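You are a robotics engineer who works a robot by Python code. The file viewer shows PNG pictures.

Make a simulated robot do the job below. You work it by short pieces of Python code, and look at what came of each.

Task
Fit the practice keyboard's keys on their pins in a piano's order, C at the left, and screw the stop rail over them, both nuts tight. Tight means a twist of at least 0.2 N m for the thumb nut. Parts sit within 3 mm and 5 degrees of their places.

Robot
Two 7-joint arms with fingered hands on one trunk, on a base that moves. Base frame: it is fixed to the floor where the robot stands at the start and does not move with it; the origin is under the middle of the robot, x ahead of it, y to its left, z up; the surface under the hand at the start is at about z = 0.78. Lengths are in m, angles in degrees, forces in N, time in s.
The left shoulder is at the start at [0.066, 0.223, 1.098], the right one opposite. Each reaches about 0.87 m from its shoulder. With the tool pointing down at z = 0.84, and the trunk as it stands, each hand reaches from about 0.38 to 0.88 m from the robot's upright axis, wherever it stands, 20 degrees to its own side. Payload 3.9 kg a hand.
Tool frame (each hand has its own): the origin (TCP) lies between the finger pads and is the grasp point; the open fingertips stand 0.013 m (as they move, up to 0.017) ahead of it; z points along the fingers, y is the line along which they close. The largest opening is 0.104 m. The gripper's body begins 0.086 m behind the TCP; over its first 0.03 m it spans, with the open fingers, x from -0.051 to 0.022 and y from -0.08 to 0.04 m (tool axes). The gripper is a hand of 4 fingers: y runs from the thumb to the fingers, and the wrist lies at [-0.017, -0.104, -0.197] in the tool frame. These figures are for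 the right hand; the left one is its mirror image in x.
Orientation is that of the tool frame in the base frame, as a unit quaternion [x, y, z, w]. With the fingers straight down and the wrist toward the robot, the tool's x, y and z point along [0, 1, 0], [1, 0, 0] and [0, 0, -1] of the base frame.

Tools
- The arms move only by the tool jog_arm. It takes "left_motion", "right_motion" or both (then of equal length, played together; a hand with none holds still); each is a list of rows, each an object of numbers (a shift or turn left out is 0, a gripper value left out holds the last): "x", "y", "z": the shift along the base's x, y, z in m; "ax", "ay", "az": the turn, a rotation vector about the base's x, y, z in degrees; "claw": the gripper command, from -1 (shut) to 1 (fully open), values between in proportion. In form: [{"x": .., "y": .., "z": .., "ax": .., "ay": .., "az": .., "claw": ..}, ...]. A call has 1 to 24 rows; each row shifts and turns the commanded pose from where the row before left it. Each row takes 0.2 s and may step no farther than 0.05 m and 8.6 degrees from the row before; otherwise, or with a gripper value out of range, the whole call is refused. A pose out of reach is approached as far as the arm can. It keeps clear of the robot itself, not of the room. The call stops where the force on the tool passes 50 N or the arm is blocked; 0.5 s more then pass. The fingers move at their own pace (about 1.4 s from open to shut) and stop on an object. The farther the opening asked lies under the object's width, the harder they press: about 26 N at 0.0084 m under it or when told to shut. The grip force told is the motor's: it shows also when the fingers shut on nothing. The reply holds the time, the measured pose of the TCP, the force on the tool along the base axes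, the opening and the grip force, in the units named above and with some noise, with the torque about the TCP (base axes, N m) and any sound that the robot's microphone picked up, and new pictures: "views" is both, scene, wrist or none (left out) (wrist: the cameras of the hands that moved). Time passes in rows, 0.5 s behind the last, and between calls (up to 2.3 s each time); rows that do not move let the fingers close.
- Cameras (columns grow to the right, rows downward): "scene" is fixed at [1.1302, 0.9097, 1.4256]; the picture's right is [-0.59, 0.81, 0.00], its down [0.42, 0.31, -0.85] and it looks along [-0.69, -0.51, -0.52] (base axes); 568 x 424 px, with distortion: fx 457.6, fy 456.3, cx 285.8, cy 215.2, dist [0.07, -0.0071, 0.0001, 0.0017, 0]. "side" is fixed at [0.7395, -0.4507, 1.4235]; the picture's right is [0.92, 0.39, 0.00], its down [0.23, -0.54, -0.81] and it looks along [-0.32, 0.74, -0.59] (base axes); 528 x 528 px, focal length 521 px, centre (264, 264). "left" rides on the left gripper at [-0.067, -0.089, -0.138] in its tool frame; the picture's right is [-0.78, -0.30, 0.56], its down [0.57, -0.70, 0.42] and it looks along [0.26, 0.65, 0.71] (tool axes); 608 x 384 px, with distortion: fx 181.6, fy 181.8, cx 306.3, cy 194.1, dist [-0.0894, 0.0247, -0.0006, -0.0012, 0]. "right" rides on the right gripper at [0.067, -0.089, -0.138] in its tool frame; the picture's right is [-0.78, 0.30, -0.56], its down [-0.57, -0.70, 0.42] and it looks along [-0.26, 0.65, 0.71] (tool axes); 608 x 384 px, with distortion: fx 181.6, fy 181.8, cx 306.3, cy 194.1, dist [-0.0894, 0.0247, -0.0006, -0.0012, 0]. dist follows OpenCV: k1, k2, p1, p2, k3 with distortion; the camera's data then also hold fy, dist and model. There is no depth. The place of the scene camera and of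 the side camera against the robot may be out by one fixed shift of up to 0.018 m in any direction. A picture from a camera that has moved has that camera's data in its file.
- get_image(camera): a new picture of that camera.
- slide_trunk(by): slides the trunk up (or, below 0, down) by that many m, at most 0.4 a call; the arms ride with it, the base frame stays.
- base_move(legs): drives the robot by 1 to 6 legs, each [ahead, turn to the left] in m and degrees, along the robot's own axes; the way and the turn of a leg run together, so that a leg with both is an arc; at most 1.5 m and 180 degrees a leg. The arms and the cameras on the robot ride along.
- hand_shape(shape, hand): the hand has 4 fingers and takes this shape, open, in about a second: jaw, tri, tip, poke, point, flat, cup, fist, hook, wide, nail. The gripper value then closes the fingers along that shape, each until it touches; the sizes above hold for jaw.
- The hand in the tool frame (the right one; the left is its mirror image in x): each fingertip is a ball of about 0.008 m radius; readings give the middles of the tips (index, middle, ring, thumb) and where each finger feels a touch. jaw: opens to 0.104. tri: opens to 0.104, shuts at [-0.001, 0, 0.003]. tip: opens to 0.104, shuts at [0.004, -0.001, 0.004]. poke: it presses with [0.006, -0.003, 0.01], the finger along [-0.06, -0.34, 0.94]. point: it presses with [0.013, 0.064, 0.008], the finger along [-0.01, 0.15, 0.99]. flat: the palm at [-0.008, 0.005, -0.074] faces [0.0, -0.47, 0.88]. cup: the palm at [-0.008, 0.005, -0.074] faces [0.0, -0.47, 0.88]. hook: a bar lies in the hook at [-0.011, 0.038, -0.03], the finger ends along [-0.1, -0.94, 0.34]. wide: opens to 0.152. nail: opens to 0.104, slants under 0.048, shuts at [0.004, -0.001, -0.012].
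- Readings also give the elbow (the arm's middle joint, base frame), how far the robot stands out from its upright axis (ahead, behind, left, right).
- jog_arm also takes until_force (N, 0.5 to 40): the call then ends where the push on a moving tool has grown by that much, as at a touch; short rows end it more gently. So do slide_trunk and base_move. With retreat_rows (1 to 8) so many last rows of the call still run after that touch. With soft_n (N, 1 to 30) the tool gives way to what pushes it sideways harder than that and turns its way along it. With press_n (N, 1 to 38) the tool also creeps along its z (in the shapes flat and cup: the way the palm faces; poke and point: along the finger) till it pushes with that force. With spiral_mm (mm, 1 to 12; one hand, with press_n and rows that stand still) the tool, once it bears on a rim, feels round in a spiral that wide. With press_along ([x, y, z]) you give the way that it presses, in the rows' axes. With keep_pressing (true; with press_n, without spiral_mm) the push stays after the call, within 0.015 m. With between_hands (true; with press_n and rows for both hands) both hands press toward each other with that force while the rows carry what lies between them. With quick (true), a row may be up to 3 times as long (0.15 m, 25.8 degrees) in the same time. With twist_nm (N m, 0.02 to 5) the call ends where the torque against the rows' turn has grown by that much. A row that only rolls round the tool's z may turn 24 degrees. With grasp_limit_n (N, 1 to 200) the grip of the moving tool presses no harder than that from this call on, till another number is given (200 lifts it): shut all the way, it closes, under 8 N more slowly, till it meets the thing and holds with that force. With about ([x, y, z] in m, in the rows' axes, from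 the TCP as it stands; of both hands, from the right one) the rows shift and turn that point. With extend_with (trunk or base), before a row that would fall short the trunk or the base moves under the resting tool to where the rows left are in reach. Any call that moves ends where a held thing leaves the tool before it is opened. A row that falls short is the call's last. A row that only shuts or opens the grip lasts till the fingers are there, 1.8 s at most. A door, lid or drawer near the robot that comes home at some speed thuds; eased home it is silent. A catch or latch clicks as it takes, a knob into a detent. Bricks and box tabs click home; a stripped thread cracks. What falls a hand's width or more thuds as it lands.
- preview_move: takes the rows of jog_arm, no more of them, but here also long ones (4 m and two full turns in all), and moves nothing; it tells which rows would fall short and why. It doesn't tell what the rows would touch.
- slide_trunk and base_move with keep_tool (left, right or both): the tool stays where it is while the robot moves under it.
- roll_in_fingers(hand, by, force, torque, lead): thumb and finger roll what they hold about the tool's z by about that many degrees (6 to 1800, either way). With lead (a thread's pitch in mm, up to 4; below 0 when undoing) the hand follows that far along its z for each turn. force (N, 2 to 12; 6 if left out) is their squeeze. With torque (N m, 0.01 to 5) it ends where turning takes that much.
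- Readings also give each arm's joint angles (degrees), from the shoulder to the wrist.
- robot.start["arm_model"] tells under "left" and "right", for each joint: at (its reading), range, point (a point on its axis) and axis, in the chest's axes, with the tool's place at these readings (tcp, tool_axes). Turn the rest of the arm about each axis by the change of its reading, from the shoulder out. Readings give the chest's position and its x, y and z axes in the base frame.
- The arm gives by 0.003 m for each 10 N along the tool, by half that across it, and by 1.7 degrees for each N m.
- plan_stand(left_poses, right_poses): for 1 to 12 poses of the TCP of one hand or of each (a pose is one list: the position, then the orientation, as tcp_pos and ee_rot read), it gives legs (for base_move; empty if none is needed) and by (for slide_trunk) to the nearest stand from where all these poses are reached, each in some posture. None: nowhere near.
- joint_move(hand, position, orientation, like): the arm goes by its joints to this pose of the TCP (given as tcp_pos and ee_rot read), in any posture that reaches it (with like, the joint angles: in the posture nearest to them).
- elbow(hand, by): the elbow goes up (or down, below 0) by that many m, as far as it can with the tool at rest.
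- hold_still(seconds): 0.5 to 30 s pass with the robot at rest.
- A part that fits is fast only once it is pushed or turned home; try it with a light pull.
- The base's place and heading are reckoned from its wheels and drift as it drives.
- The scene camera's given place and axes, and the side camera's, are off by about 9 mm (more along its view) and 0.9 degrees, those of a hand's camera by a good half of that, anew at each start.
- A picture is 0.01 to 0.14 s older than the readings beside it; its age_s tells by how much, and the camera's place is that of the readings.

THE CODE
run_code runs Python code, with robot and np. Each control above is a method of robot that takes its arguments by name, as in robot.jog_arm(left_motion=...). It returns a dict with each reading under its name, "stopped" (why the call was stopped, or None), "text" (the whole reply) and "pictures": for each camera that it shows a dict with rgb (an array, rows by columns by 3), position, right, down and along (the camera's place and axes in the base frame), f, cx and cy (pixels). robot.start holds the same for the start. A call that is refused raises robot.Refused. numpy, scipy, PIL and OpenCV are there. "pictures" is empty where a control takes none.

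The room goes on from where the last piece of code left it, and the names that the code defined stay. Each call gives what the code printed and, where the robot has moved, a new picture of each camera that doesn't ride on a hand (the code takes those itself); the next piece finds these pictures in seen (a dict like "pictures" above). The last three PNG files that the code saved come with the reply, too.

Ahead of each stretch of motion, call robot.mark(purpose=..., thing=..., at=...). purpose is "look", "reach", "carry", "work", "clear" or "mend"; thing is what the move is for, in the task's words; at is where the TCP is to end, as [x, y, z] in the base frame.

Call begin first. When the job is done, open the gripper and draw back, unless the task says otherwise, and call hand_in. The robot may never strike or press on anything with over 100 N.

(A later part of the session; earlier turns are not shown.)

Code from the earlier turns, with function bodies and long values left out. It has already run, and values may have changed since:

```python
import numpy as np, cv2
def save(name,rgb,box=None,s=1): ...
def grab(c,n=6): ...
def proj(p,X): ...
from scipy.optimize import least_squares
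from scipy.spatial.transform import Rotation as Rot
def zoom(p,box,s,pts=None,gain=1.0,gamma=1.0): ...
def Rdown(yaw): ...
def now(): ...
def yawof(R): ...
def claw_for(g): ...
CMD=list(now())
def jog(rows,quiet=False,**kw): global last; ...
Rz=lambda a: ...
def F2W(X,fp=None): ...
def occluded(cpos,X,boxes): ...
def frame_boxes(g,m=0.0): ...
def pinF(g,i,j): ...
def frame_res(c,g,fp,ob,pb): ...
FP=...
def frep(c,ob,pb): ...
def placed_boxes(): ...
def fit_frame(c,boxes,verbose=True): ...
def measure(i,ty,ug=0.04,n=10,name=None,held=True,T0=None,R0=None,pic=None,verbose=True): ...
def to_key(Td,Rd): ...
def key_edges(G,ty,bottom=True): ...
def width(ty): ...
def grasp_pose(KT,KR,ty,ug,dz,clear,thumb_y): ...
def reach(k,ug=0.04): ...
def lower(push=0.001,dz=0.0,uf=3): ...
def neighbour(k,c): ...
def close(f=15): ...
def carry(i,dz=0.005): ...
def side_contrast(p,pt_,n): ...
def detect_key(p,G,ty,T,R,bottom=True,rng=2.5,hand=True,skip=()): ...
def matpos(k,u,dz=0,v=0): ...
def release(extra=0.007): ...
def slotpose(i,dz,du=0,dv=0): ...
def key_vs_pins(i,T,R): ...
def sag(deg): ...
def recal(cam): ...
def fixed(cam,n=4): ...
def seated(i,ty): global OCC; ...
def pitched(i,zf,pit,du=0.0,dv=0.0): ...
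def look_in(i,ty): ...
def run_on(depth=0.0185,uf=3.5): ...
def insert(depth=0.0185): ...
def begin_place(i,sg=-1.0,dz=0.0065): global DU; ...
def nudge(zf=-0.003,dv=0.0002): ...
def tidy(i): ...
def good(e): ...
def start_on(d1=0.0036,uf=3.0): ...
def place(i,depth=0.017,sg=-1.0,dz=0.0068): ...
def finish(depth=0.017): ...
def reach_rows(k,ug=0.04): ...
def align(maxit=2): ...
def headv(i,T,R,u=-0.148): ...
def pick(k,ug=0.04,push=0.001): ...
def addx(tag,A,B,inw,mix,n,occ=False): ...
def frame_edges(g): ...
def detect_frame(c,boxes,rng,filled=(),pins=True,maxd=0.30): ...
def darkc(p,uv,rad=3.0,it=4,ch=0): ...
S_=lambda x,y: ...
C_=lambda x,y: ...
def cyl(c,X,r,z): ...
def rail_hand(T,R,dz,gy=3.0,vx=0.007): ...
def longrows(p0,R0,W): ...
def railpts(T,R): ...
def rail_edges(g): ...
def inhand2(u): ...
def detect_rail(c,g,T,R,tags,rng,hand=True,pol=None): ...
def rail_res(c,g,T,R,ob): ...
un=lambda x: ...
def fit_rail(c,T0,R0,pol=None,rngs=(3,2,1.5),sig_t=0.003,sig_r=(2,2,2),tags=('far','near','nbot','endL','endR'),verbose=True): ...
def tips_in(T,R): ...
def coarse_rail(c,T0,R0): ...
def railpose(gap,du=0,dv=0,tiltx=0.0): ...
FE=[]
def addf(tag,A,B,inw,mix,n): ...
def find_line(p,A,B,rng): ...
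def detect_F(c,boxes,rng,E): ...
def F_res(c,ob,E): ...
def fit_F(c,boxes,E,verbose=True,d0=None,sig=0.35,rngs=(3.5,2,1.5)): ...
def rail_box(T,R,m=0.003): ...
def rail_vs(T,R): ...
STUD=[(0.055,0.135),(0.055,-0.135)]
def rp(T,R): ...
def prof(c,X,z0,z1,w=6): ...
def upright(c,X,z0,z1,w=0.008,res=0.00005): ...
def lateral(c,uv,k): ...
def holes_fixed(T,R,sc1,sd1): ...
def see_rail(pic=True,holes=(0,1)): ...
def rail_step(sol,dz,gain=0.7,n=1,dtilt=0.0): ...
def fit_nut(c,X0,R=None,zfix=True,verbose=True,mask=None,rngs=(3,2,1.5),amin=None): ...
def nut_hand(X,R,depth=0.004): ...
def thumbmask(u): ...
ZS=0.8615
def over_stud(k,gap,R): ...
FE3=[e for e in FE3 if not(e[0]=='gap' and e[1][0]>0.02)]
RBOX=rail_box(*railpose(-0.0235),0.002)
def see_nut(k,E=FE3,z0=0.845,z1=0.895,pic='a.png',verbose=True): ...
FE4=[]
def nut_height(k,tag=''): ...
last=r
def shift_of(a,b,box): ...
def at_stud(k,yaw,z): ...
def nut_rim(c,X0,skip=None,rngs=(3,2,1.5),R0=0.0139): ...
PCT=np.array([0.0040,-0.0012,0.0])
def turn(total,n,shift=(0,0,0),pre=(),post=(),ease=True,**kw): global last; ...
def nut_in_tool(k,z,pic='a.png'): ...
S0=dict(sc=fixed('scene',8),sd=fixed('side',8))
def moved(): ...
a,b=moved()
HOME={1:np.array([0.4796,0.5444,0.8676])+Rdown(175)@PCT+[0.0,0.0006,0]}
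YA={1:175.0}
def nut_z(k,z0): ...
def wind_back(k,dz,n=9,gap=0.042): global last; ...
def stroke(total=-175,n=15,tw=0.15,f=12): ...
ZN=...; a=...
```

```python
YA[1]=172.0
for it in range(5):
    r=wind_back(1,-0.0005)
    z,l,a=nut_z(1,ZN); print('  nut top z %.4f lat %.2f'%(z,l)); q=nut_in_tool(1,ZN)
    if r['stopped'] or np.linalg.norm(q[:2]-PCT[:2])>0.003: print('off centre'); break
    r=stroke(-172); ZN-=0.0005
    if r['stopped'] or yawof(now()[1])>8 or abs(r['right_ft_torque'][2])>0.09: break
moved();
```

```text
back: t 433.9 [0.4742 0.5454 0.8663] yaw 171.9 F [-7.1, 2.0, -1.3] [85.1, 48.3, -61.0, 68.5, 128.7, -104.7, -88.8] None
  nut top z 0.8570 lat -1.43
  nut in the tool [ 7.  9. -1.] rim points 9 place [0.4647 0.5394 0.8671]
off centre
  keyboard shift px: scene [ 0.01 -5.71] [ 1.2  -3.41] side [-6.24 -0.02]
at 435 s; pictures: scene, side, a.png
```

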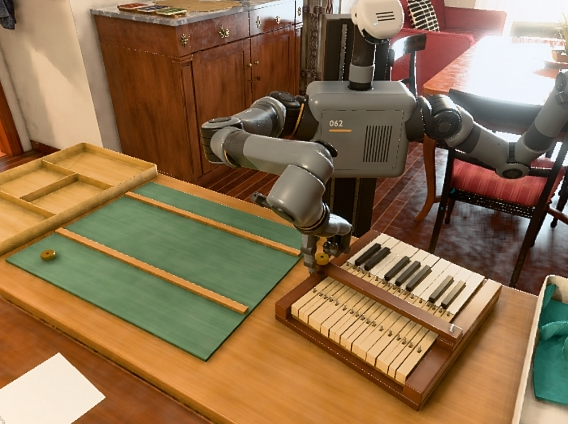

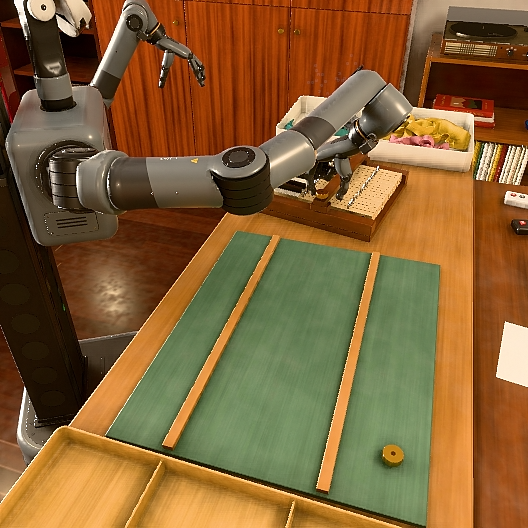

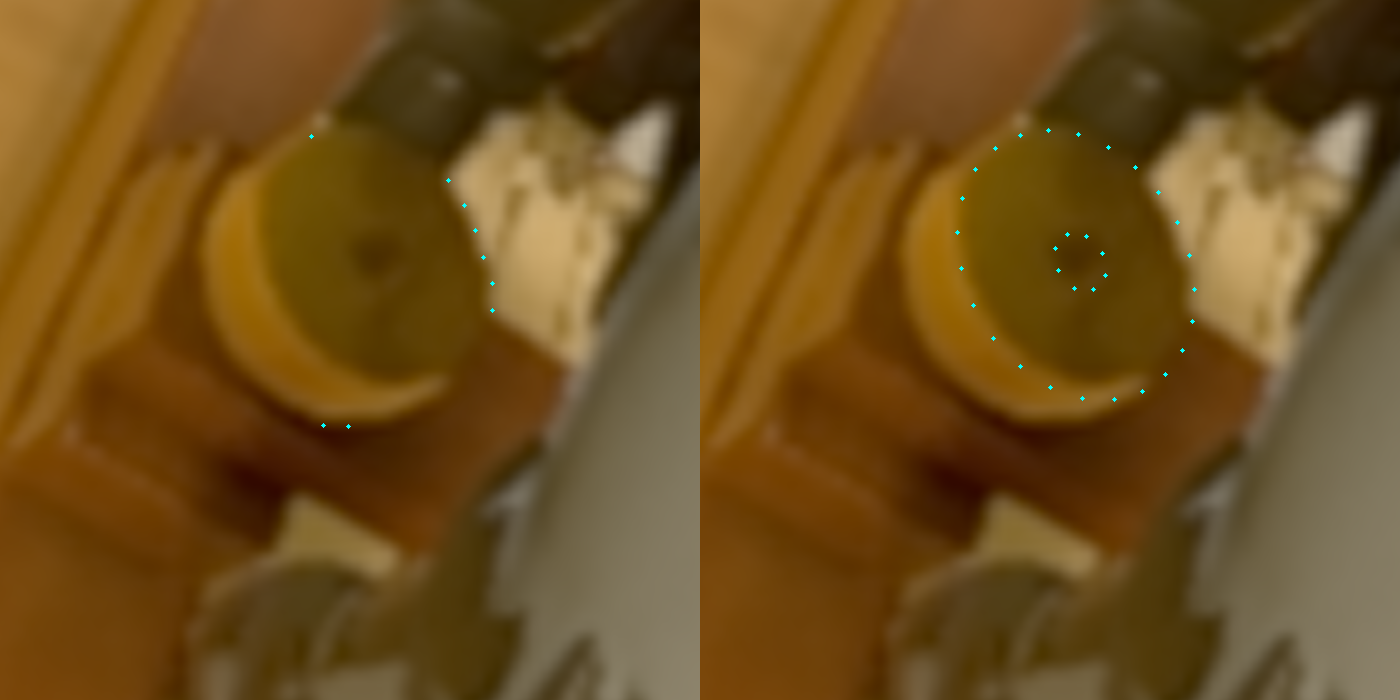

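```python
print(r['text'][r['text'].find('right_tcp_pos'):])
t,Rt=now(); sh=Rt@(np.array([0.007,0.009,0])-PCT); sh[2]=0
tg=t+sh; dd=tg-CMD[0]; print('cmd-meas',(CMD[0]-t)*1000,'step',dd*1000)
robot.mark(purpose='mend',thing='right thumb nut: take the finger off it and centre the hand',at=[float(v) for v in tg])
dd[2]=0
r=jog([dict(x=float(dd[0]/3),y=float(dd[1]/3))]*3+[dict(x=0.0)]*2)
q=nut_in_tool(1,ZN)
sc1=fixed('scene',12); sd1=fixed('side',12)
save('b.png',zoom(sc1,(260,210,520,424),5.5,gamma=0.9)); save('c.png',zoom(sd1,(230,130,430,250),7,gamma=0.9))
```

```text
right_tcp_pos: [0.4759, 0.5457, 0.8676]
right_ee_rot: [-0.657, 0.754, 0.003, 0.0]
right_ft_force: [-7.1, 2.0, -1.3]
right_ft_torque: [0.01, 0.01, -0.11]
right_finger_gap: 0.0512
right_gripper_force: 0.1
right_shape: tip
right_fingertips: [[0.01, 0.0349, 0.005], [-0.0108, -0.0039, -0.0459], [-0.0297, -0.0077, -0.0543], [-0.0002, -0.0296, 0.0031]]
right_touch: [[0.0103, 0.0301, 0.0055], -, -, -]
right_joint angles: [85.1, 48.3, -61.0, 68.5, 128.7, -104.7, -88.8]
right_elbow: [0.4129, 0.2395, 1.0251]
right joints allow a turn about the tool's z of: [280.0, -80.0]
trunk travel left (down, up): [-0.431, 0.509]
robot x, y, heading: [-0.0712, 0.3065, 36.0]
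stands out: [0.726, 0.235, 0.558, 0.412]
chest position: [-0.0728, 0.3103, 0.9768]
chest axes: [[0.8087, 0.5883, 0.0004], [-0.5883, 0.8087, -0.0012], [-0.0011, 0.0007, 1.0]]
stops so far: 1
cmd-meas [ 5.28062938 -0.14594594  0.09981721] step [-15.78754744  -1.47858297  -0.09981721]
t 435.9 tcp [0.4604 0.5443 0.865 ] yaw 171.99 tilt [-0.15  0.1 ] | cmd-meas [ 3.7 -0.7  1.1] F [-0.8, 0.7, 0.4] T [0.02, -0.02, -0.04] gap 0.0403 grip 0.0 stop None
   right_mean force: [0.03, -0.52, -0.2]
   right_fingertips: [[0.0096, 0.0252, 0.0038], [-0.0108, -0.0039, -0.0459], [-0.0297, -0.0077, -0.0543], [-0.0002, -0.0296, 0.0031]]
   right_joint angles: [84.3, 49.6, -60.6, 73.0, 129.0, -103.2, -86.2]
   right joints allow a turn about the tool's z of: [280.0, -80.0]
  nut in the tool [ 4.8 -3.5 -2.1] rim points 7 place [0.4631 0.5391 0.8671]
at 436 s; pictures: scene, side, a.png, b.png, c.png
```

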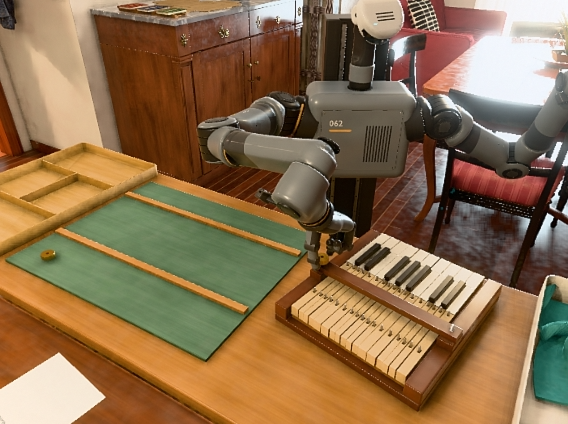

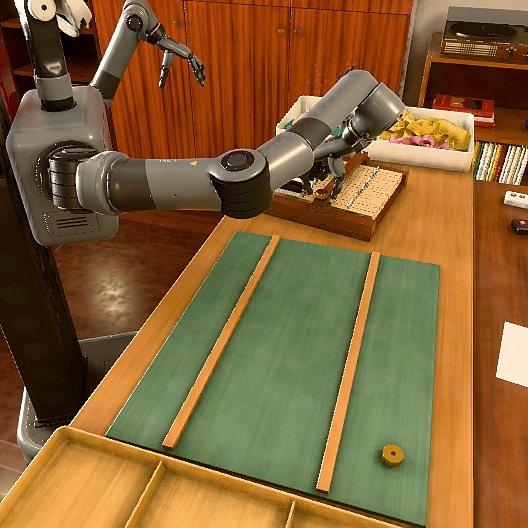

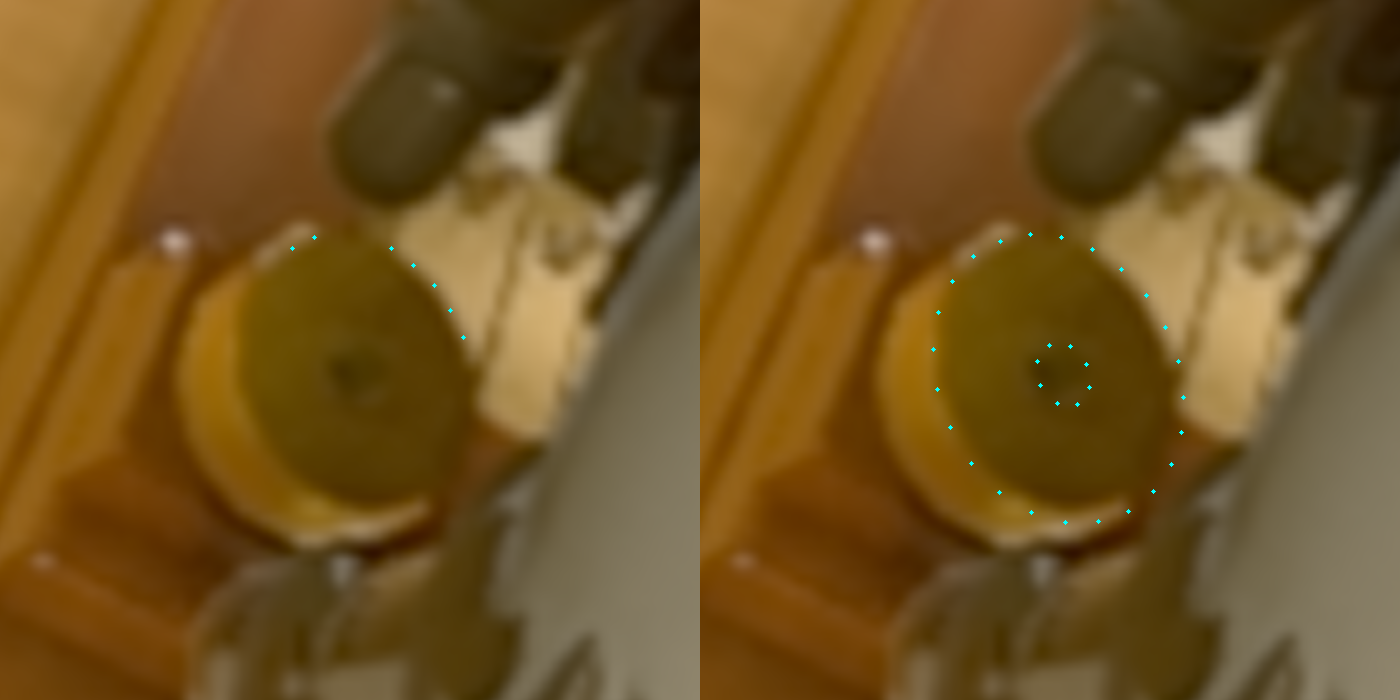

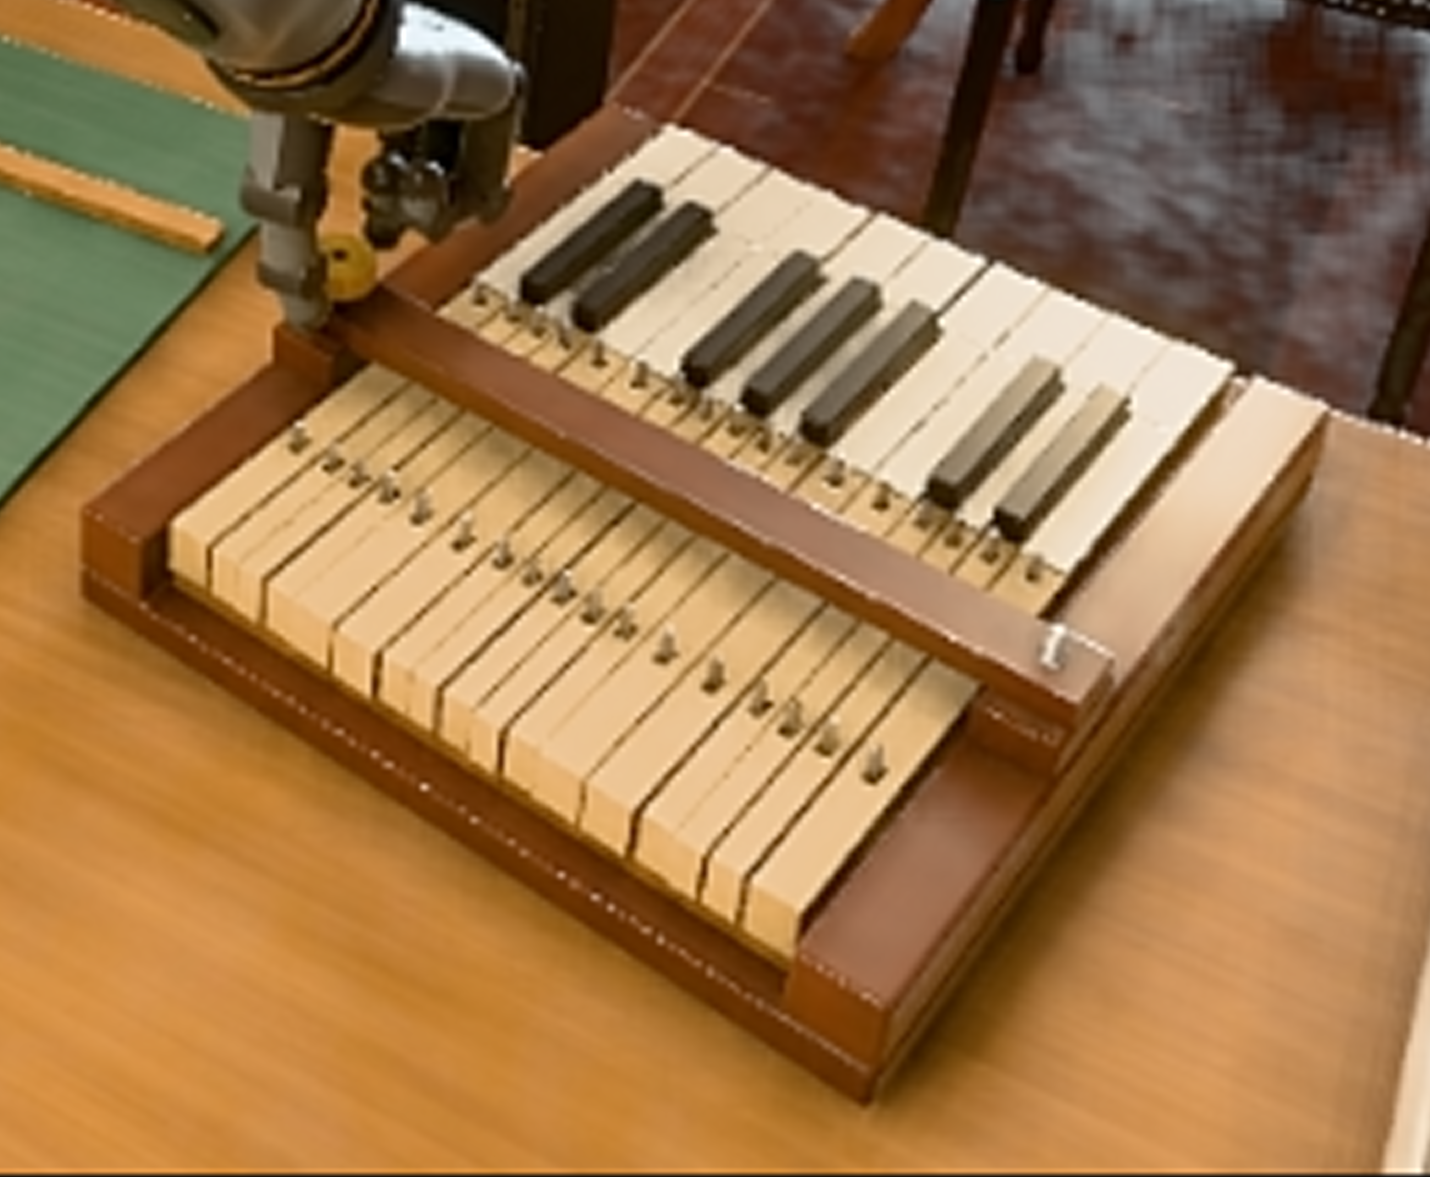

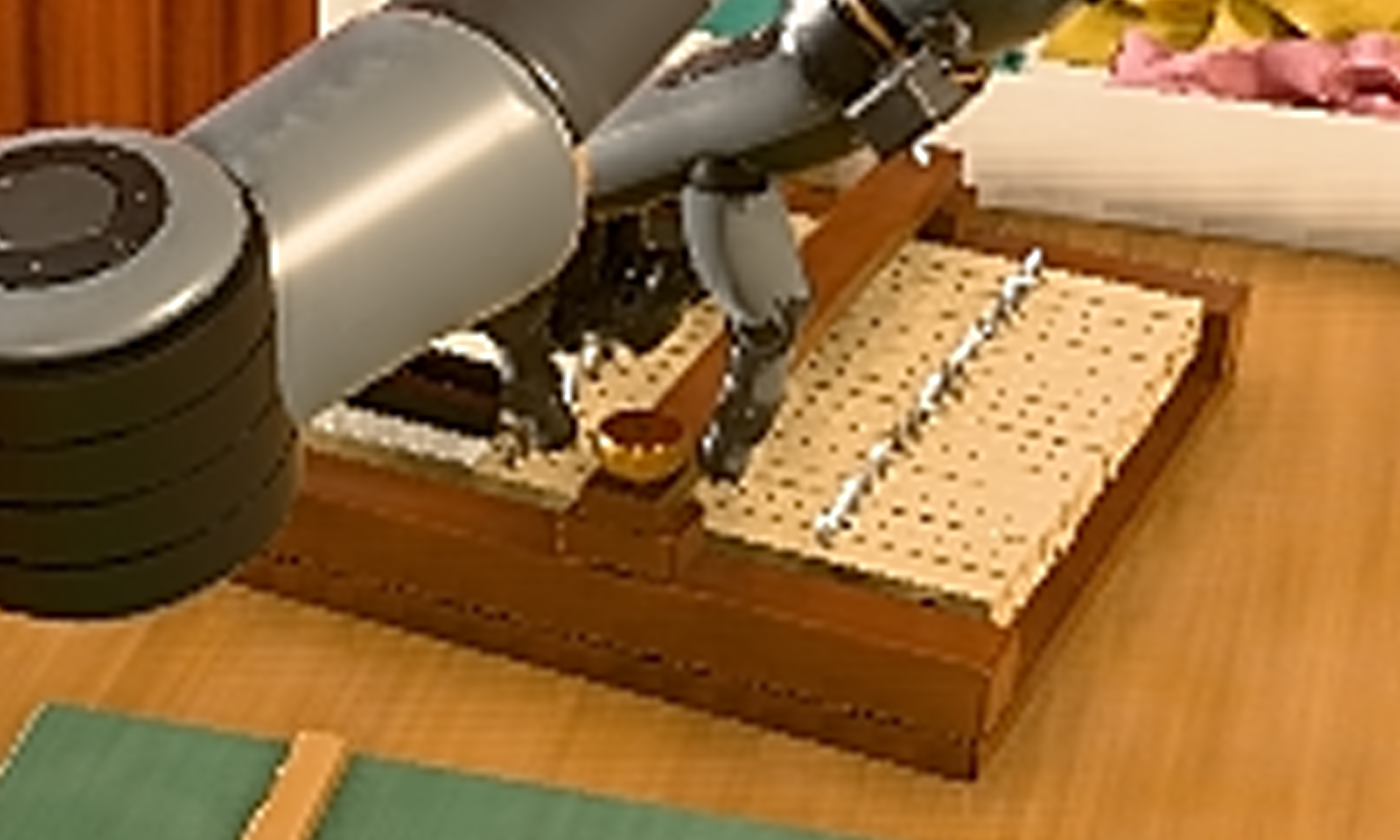

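```python
import inspect
import dis
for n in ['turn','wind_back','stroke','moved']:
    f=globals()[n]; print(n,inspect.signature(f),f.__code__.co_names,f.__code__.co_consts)
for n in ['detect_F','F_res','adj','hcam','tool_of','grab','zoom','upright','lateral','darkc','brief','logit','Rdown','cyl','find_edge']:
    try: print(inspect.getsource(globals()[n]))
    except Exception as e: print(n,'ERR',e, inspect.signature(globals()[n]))
print(len(FE),len(FE3),len(FE4)); print([ (e[0]) for e in FE4][:3] if len(FE4) else None)
sc=fixed('scene',8); sd=fixed('side',8); hc=grab('right',8)
save('s1.png',np.asarray(sc['rgb'])); save('s2.png',np.asarray(sd['rgb'])); save('s3.png',np.asarray(hc['rgb']))
```

```text
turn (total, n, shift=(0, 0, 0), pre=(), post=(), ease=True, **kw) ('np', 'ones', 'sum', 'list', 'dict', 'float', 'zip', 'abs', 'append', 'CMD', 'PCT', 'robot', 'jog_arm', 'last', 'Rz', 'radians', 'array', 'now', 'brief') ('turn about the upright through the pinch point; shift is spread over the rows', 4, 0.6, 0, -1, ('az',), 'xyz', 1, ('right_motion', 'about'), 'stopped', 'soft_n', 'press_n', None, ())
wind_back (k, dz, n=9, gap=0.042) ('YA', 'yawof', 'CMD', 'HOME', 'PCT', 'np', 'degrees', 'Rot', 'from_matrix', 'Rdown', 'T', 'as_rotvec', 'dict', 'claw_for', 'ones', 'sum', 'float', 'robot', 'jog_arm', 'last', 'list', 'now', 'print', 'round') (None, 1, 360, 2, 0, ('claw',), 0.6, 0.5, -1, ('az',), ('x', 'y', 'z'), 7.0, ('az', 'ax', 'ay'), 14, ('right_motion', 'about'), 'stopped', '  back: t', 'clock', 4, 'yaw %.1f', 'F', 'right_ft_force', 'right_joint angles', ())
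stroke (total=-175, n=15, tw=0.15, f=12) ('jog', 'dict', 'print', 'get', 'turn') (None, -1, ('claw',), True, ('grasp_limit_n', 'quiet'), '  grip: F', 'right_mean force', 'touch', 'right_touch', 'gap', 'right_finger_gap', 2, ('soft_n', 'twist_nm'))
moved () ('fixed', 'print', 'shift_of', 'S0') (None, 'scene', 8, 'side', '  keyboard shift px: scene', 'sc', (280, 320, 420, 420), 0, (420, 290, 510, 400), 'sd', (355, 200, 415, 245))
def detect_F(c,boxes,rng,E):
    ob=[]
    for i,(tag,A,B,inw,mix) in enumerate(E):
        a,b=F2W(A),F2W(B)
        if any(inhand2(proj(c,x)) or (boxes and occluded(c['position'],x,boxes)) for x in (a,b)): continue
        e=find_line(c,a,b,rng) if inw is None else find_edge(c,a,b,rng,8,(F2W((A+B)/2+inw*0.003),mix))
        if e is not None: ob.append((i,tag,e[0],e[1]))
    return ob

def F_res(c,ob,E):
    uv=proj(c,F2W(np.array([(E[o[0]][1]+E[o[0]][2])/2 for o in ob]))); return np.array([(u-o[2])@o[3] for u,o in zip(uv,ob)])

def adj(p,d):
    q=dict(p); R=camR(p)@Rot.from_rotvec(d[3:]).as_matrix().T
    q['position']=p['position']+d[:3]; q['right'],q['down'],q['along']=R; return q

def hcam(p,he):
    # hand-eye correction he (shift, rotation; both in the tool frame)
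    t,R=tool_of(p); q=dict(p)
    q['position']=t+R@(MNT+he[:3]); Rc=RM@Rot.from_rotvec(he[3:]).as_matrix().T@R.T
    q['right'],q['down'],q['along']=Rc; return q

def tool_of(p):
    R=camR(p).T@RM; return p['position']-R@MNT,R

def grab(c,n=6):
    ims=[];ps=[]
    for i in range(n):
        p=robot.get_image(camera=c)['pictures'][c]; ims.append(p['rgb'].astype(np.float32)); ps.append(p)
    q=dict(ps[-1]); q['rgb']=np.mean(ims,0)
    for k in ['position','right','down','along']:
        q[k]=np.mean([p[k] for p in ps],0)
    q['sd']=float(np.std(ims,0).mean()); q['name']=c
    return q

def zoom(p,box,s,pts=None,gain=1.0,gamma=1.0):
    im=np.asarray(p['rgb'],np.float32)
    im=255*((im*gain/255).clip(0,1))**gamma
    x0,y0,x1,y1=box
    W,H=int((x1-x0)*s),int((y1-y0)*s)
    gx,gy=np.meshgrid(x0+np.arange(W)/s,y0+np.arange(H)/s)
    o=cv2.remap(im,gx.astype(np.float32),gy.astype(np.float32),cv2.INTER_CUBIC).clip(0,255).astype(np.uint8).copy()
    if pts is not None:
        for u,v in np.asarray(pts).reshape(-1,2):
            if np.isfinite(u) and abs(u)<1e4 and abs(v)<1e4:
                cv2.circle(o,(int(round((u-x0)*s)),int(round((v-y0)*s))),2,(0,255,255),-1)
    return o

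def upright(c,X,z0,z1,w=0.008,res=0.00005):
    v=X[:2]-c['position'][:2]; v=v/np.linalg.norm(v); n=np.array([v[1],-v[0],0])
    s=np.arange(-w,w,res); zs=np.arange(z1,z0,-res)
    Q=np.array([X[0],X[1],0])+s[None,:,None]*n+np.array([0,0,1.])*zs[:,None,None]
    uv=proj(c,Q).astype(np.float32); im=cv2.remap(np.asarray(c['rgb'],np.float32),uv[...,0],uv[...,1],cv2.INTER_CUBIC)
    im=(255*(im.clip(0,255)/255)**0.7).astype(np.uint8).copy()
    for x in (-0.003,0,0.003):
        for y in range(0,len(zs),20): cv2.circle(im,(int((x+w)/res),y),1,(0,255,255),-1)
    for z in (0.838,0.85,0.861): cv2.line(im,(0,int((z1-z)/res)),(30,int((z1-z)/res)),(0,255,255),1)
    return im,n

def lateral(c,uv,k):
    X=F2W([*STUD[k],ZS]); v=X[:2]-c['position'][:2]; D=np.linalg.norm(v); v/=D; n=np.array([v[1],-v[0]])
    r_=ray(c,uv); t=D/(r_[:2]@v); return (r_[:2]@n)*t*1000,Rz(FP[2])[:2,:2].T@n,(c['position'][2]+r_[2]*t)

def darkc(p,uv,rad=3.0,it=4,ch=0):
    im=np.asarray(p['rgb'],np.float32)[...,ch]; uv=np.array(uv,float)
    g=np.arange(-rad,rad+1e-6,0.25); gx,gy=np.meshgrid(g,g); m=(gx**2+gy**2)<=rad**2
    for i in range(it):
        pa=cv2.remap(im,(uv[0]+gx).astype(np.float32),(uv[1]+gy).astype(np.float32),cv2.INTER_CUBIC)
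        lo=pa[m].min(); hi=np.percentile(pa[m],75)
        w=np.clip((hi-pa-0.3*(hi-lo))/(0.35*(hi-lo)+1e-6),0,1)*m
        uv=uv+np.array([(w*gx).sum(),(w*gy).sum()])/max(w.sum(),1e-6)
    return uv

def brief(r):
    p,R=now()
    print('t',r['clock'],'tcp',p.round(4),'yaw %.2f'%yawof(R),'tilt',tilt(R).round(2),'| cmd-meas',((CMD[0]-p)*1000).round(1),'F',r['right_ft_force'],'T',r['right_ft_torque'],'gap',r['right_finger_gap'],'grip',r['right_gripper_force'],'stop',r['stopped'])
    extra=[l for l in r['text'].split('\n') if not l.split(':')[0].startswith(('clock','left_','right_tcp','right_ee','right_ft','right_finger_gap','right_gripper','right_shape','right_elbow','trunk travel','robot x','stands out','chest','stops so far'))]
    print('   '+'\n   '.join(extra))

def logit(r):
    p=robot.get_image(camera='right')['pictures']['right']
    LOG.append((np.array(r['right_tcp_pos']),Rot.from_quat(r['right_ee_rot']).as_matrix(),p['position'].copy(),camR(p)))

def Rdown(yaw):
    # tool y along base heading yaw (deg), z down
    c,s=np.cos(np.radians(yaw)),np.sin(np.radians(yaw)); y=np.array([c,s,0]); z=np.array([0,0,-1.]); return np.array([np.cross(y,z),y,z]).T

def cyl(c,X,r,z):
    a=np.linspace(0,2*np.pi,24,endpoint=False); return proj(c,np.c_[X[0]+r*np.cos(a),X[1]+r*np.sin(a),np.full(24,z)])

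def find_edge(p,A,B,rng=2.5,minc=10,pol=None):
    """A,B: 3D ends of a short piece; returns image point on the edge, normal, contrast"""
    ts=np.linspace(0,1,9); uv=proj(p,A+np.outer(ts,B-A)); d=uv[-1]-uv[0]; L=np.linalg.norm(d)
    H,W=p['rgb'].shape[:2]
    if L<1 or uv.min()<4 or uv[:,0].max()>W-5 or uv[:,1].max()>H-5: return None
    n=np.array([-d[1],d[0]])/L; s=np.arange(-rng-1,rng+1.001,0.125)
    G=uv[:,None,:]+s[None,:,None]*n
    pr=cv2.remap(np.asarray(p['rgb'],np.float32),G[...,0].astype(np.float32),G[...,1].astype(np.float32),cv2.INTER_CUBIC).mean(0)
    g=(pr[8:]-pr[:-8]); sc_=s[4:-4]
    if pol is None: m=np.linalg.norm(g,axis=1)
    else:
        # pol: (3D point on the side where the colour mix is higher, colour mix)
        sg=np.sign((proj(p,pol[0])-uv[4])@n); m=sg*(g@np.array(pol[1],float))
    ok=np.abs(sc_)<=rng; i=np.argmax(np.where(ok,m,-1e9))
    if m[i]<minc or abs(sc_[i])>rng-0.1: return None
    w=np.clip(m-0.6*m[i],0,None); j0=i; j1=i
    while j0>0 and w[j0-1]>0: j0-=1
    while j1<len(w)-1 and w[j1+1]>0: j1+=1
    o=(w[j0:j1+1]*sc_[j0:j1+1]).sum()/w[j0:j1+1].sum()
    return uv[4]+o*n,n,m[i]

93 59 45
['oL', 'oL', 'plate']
at 436 s; pictures: s1.png, s2.png, s3.png
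```

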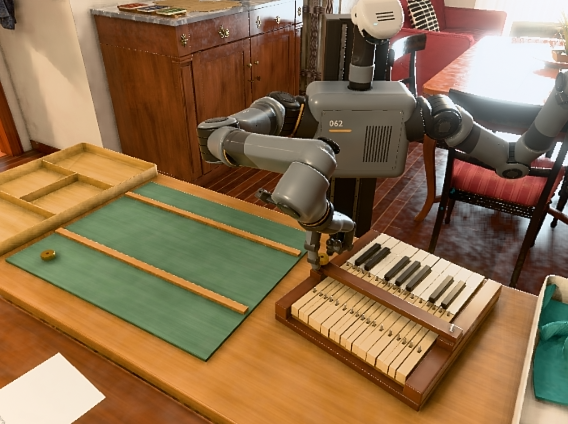

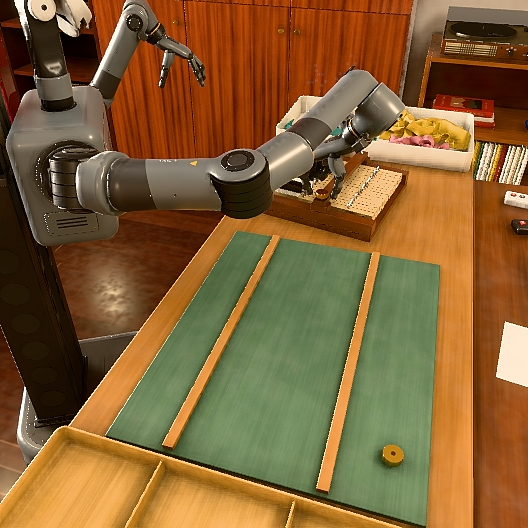

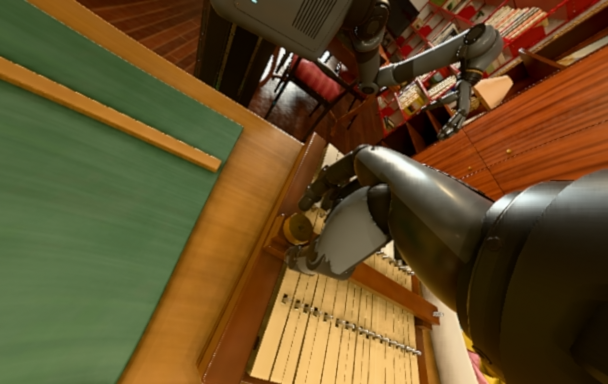

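```python
from collections import Counter
print(Counter(e[0] for e in FE)); print(Counter(e[0] for e in FE3)); print(Counter(e[0] for e in FE4))
for t in dict.fromkeys(e[0] for e in FE):
    es=[e for e in FE if e[0]==t]; print(t,np.round(es[0][1],4),np.round(es[-1][2],4),es[0][3],es[0][4])
print()
for t in dict.fromkeys(e[0] for e in FE3):
    es=[e for e in FE3 if e[0]==t]; print(t,np.round(es[0][1],4),np.round(es[-1][2],4),es[0][3],es[0][4])
print(S0.keys(),RBOX)
FP0=FP.copy()
a=S0['sc']; 
save('s1.png',np.hstack([zoom(a,(265,220,515,420),3,gamma=0.8),zoom(sc,(265,220,515,420),3,gamma=0.8)]))
save('s2.png',np.hstack([zoom(S0['sd'],(255,140,425,255),4,gamma=0.8),zoom(sd,(255,140,425,255),4,gamma=0.8)]))
```

```text
Counter({'gap': 32, 'rear': 17, 'kL': 10, 'oL': 8, 'kRt': 8, 'oR': 6, 'plate': 6, 'blO': 4, 'cB': 2})
Counter({'gap': 16, 'kF': 14, 'oL': 8, 'plate': 6, 'kR': 6, 'cB': 3, 'kL': 3, 'cF': 3})
Counter({'gap': 16, 'kF': 14, 'plate': 6, 'kL': 3, 'cF': 3, 'oL': 2, 'cB': 1})
oL [-0.06    0.1492  0.82  ] [0.175  0.1492 0.82  ] [0. 1. 0.] (0.5, 0.8, 0.0)
oR [-0.06   -0.1491  0.82  ] [ 0.025  -0.1491  0.82  ] [ 0. -1.  0.] (0.5, 0.8, 0.0)
cB [0.18  0.124 0.82 ] [0.18  0.145 0.82 ] [1. 0. 0.] (0.5, 0.8, 0.0)
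kL [-0.004   0.1167  0.8253] [-0.012   0.1167  0.827 ] [ 0. -1.  0.] (0.3, 0.5, 0.5)
kRt [ 0.004  -0.1167  0.8253] [-0.012  -0.1167  0.827 ] [0. 1. 0.] (0.3, 0.5, 0.5)
rear [0.17   0.102  0.8253] [ 0.17   -0.102   0.8253] [-1.  0.  0.] (0.3, 0.5, 0.5)
plate [-0.0079  0.102   0.827 ] [-0.0079 -0.102   0.827 ] [-1.  0.  0.] (0, 0, 1.0)
gap [0.015  0.0998 0.8251] [ 0.045  -0.0998  0.8251] None None
blO [0.039 0.149 0.838] [ 0.06  -0.149  0.838] [0. 1. 0.] (0.5, 0.8, 0.0)

oL [-0.06    0.1492  0.82  ] [0.175  0.1492 0.82  ] [0. 1. 0.] (0.5, 0.8, 0.0)
plate [-0.0079  0.102   0.827 ] [-0.0079 -0.102   0.827 ] [-1.  0.  0.] (0, 0, 1.0)
gap [0.015  0.0998 0.8251] [ 0.03   -0.0998  0.8251] None None
cB [ 0.1806 -0.145   0.82  ] [ 0.1803 -0.124   0.82  ] [1. 0. 0.] (0.5, 0.8, 0.0)
kR [ 0.1697 -0.098   0.8253] [ 0.1715 -0.03    0.8253] [-1.  0.  0.] (0.3, 0.5, 0.5)
kF [-0.1513 -0.09    0.827 ] [-0.1513  0.11    0.827 ] [1. 0. 0.] (0.3, 0.5, 0.5)
kL [-0.145   0.1169  0.827 ] [-0.105   0.1172  0.827 ] [ 0. -1.  0.] (0.3, 0.5, 0.5)
cF [-0.1605 -0.145   0.82  ] [-0.1605 -0.124   0.82  ] [1. 0. 0.] (0.3, 0.5, 0.5)
dict_keys(['sc', 'sd']) [(array([0.48865538, 0.67688517, 0.8493    ]), array([[ 0.99729696,  0.07347631,  0.        ],
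       [-0.07347631,  0.99729696,  0.        ],
       [ 0.        ,  0.        ,  1.        ]]), array([-0.0151, -0.1508, -0.0133]), array([0.0151, 0.1508, 0.002 ]))]
at 436 s; pictures: s1.png, s2.png
```

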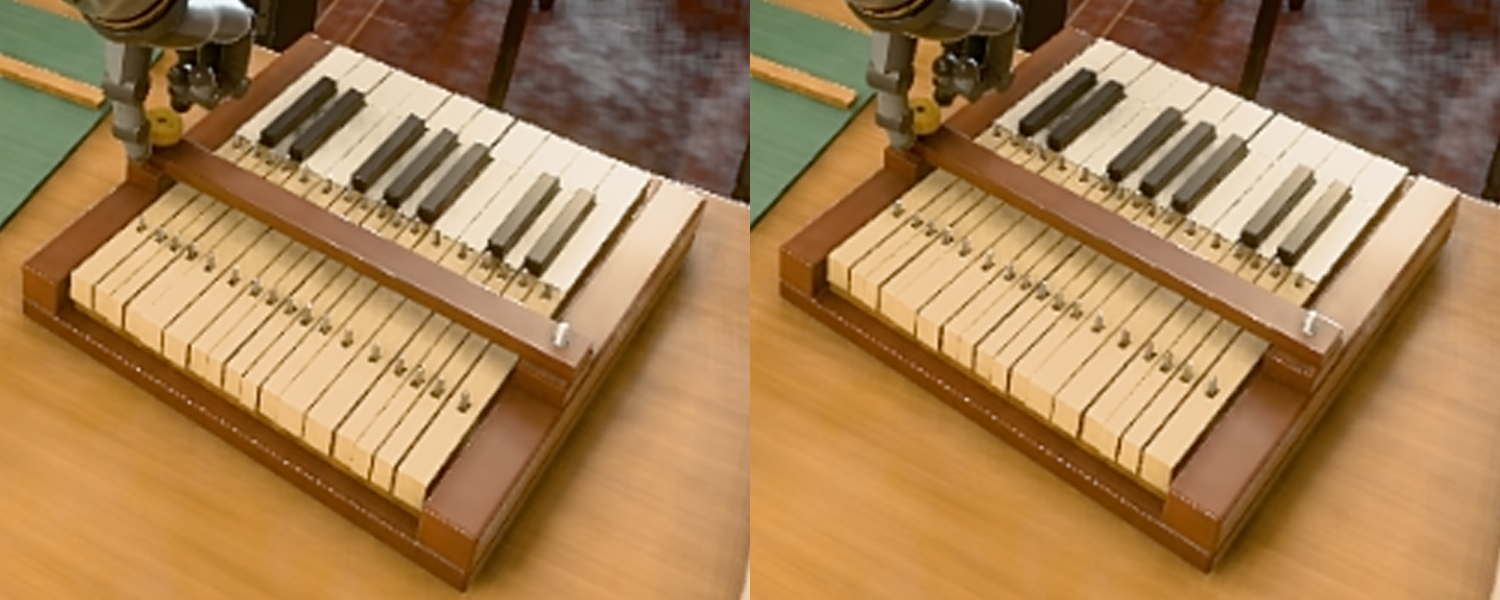

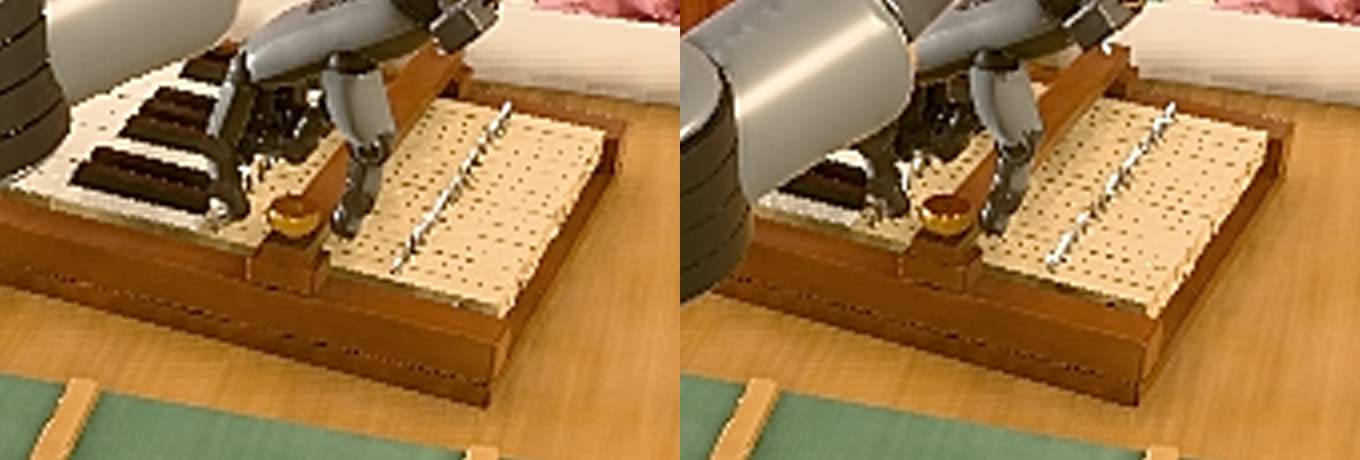

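```python
def samp(c,X,blur=0):
    im=np.asarray(c['rgb'],np.float32).mean(2)
    if blur: im=cv2.GaussianBlur(im,(0,0),blur)
    uv=proj(c,X).astype(np.float32).reshape(-1,2)
    from scipy.ndimage import map_coordinates
    return map_coordinates(im,[uv[:,1],uv[:,0]],order=3,mode='nearest')
def gridF(u0,u1,v0,v1,z,st=0.0015):
    U,V=np.meshgrid(np.arange(u0,u1,st),np.arange(v0,v1,st)); return np.c_[U.ravel(),V.ravel(),np.full(U.size,z)]
PATCH=[gridF(0.095,0.172,-0.118,0.118,0.8253),gridF(-0.153,-0.105,-0.05,0.119,0.827),gridF(-0.15,0.03,0.135,0.158,0.82),gridF(0.09,0.183,0.125,0.152,0.82),gridF(0.10,0.183,-0.153,-0.125,0.82)]
def refit(a,fpa,b,fp,blurs=(2.5,1.2,0.6),P=PATCH):
    fp=np.array(fp,float)
    for bl in blurs:
        A=[samp(a,F2W(X,fpa),bl) for X in P]; A=[(x-x.mean()) for x in A]
        from scipy.ndimage import map_coordinates,spline_filter
        im=spline_filter(cv2.GaussianBlur(np.asarray(b['rgb'],np.float32).mean(2),(0,0),bl))
        UV=lambda X,f: proj(b,F2W(X,f)).reshape(-1,2)
        def rs(f):
            o=[]
            for X,x in zip(P,A):
                uv=UV(X,f); y=map_coordinates(im,[uv[:,1],uv[:,0]],order=3,prefilter=False,mode='nearest'); o.append(y-y.mean()-x)
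            return np.concatenate(o)
        S=least_squares(rs,fp,x_scale=[0.001,0.001,0.005],diff_step=None,loss='soft_l1',f_scale=5); fp=S.x
    return fp,np.sqrt(np.mean(S.fun**2))
for ini in ([-0.011,0,-0.02],[-0.011,-0.002,-0.03],[-0.009,0.0,-0.04]):
    fp,e=refit(S0['sc'],FP0,sc,FP0+ini); print(fp.round(4),np.degrees(fp[2]).round(2),e.round(2),[F2W([*s,ZS],fp).round(4) for s in STUD])
print([F2W([*s,ZS],FP0).round(4) for s in STUD])
```

```text
[ 0.4222  0.6792 -0.0985] -5.64 7.31 [array([0.4902, 0.8081, 0.8615]), array([0.4637, 0.5395, 0.8615])]
[ 0.4222  0.6792 -0.0985] -5.64 7.31 [array([0.4902, 0.8081, 0.8615]), array([0.4637, 0.5395, 0.8615])]
[ 0.4222  0.6792 -0.0985] -5.64 7.31 [array([0.4902, 0.8081, 0.8615]), array([0.4637, 0.5395, 0.8615])]
[array([0.4986, 0.8115, 0.8615]), array([0.4787, 0.5423, 0.8615])]
at 436 s; pictures: none, as the robot has not moved
```

```python
FP=fp.copy()
RBOX=[(F2W([0.055,0,0.8493]),Rz(FP[2]),RBOX[0][2],RBOX[0][3])]
z,l,a=nut_z(1,0.865); print('nut top',z,l)
q=nut_in_tool(1,z,'a.png')
ims=[]
for k,c in [(0,sc),(1,sc),(1,sd),(0,sd)]:
    im,n=upright(c,F2W([*STUD[k],ZS]),0.835,0.875,0.018,0.0001); ims.append(im)
save('b.png',np.hstack(ims))
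print(last['text'])
```

```text
nut top 0.8651894952420482 -1.1922176867381529
  nut in the tool [ 4.6 -3.1 -1.5] rim points 7 place [0.4628 0.5393 0.8666]
clock: 435.9
left_tcp_pos: [-0.0932, 0.9165, 0.9278]
left_ee_rot: [0.454, 0.891, 0.001, 0.0]
left_ft_force: [0.6, -0.3, 0.4]
left_mean force: [-0.17, -0.04, -0.27]
left_ft_torque: [-0.01, 0.01, 0.02]
left_finger_gap: 0.1036
left_gripper_force: 0.1
left_shape: jaw
left_fingertips: [[-0.0117, 0.0588, 0.0032], [0.0109, 0.06, 0.0039], [0.0355, 0.0602, -0.0001], [0.0, -0.0605, 0.0005]]
left_joint angles: [-10.7, 54.9, 61.5, 131.0, 79.6, -110.8, 8.1]
left_elbow: [-0.3164, 0.7175, 0.83]
right_tcp_pos: [0.4609, 0.5445, 0.865]
right_ee_rot: [-0.657, 0.754, 0.0, -0.001]
right_ft_force: [-0.8, 0.7, 0.4]
right_mean force: [0.03, -0.52, -0.2]
right_ft_torque: [0.02, -0.02, -0.04]
right_finger_gap: 0.0403
right_gripper_force: 0.0
right_shape: tip
right_fingertips: [[0.0096, 0.0252, 0.0038], [-0.0108, -0.0039, -0.0459], [-0.0297, -0.0077, -0.0543], [-0.0002, -0.0296, 0.0031]]
right_joint angles: [84.3, 49.6, -60.6, 73.0, 129.0, -103.2, -86.2]
right_elbow: [0.4127, 0.2322, 1.0226]
right joints allow a turn about the tool's z of: [280.0, -80.0]
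trunk travel left (down, up): [-0.431, 0.509]
robot x, y, heading: [-0.071, 0.3066, 36.0]
stands out: [0.715, 0.235, 0.557, 0.42]
chest position: [-0.0722, 0.3098, 0.9768]
chest axes: [[0.8089, 0.588, -0.0002], [-0.588, 0.8089, -0.0001], [0.0001, 0.0002, 1.0]]
stops so far: 1
at 436 s; pictures: a.png, b.png
```

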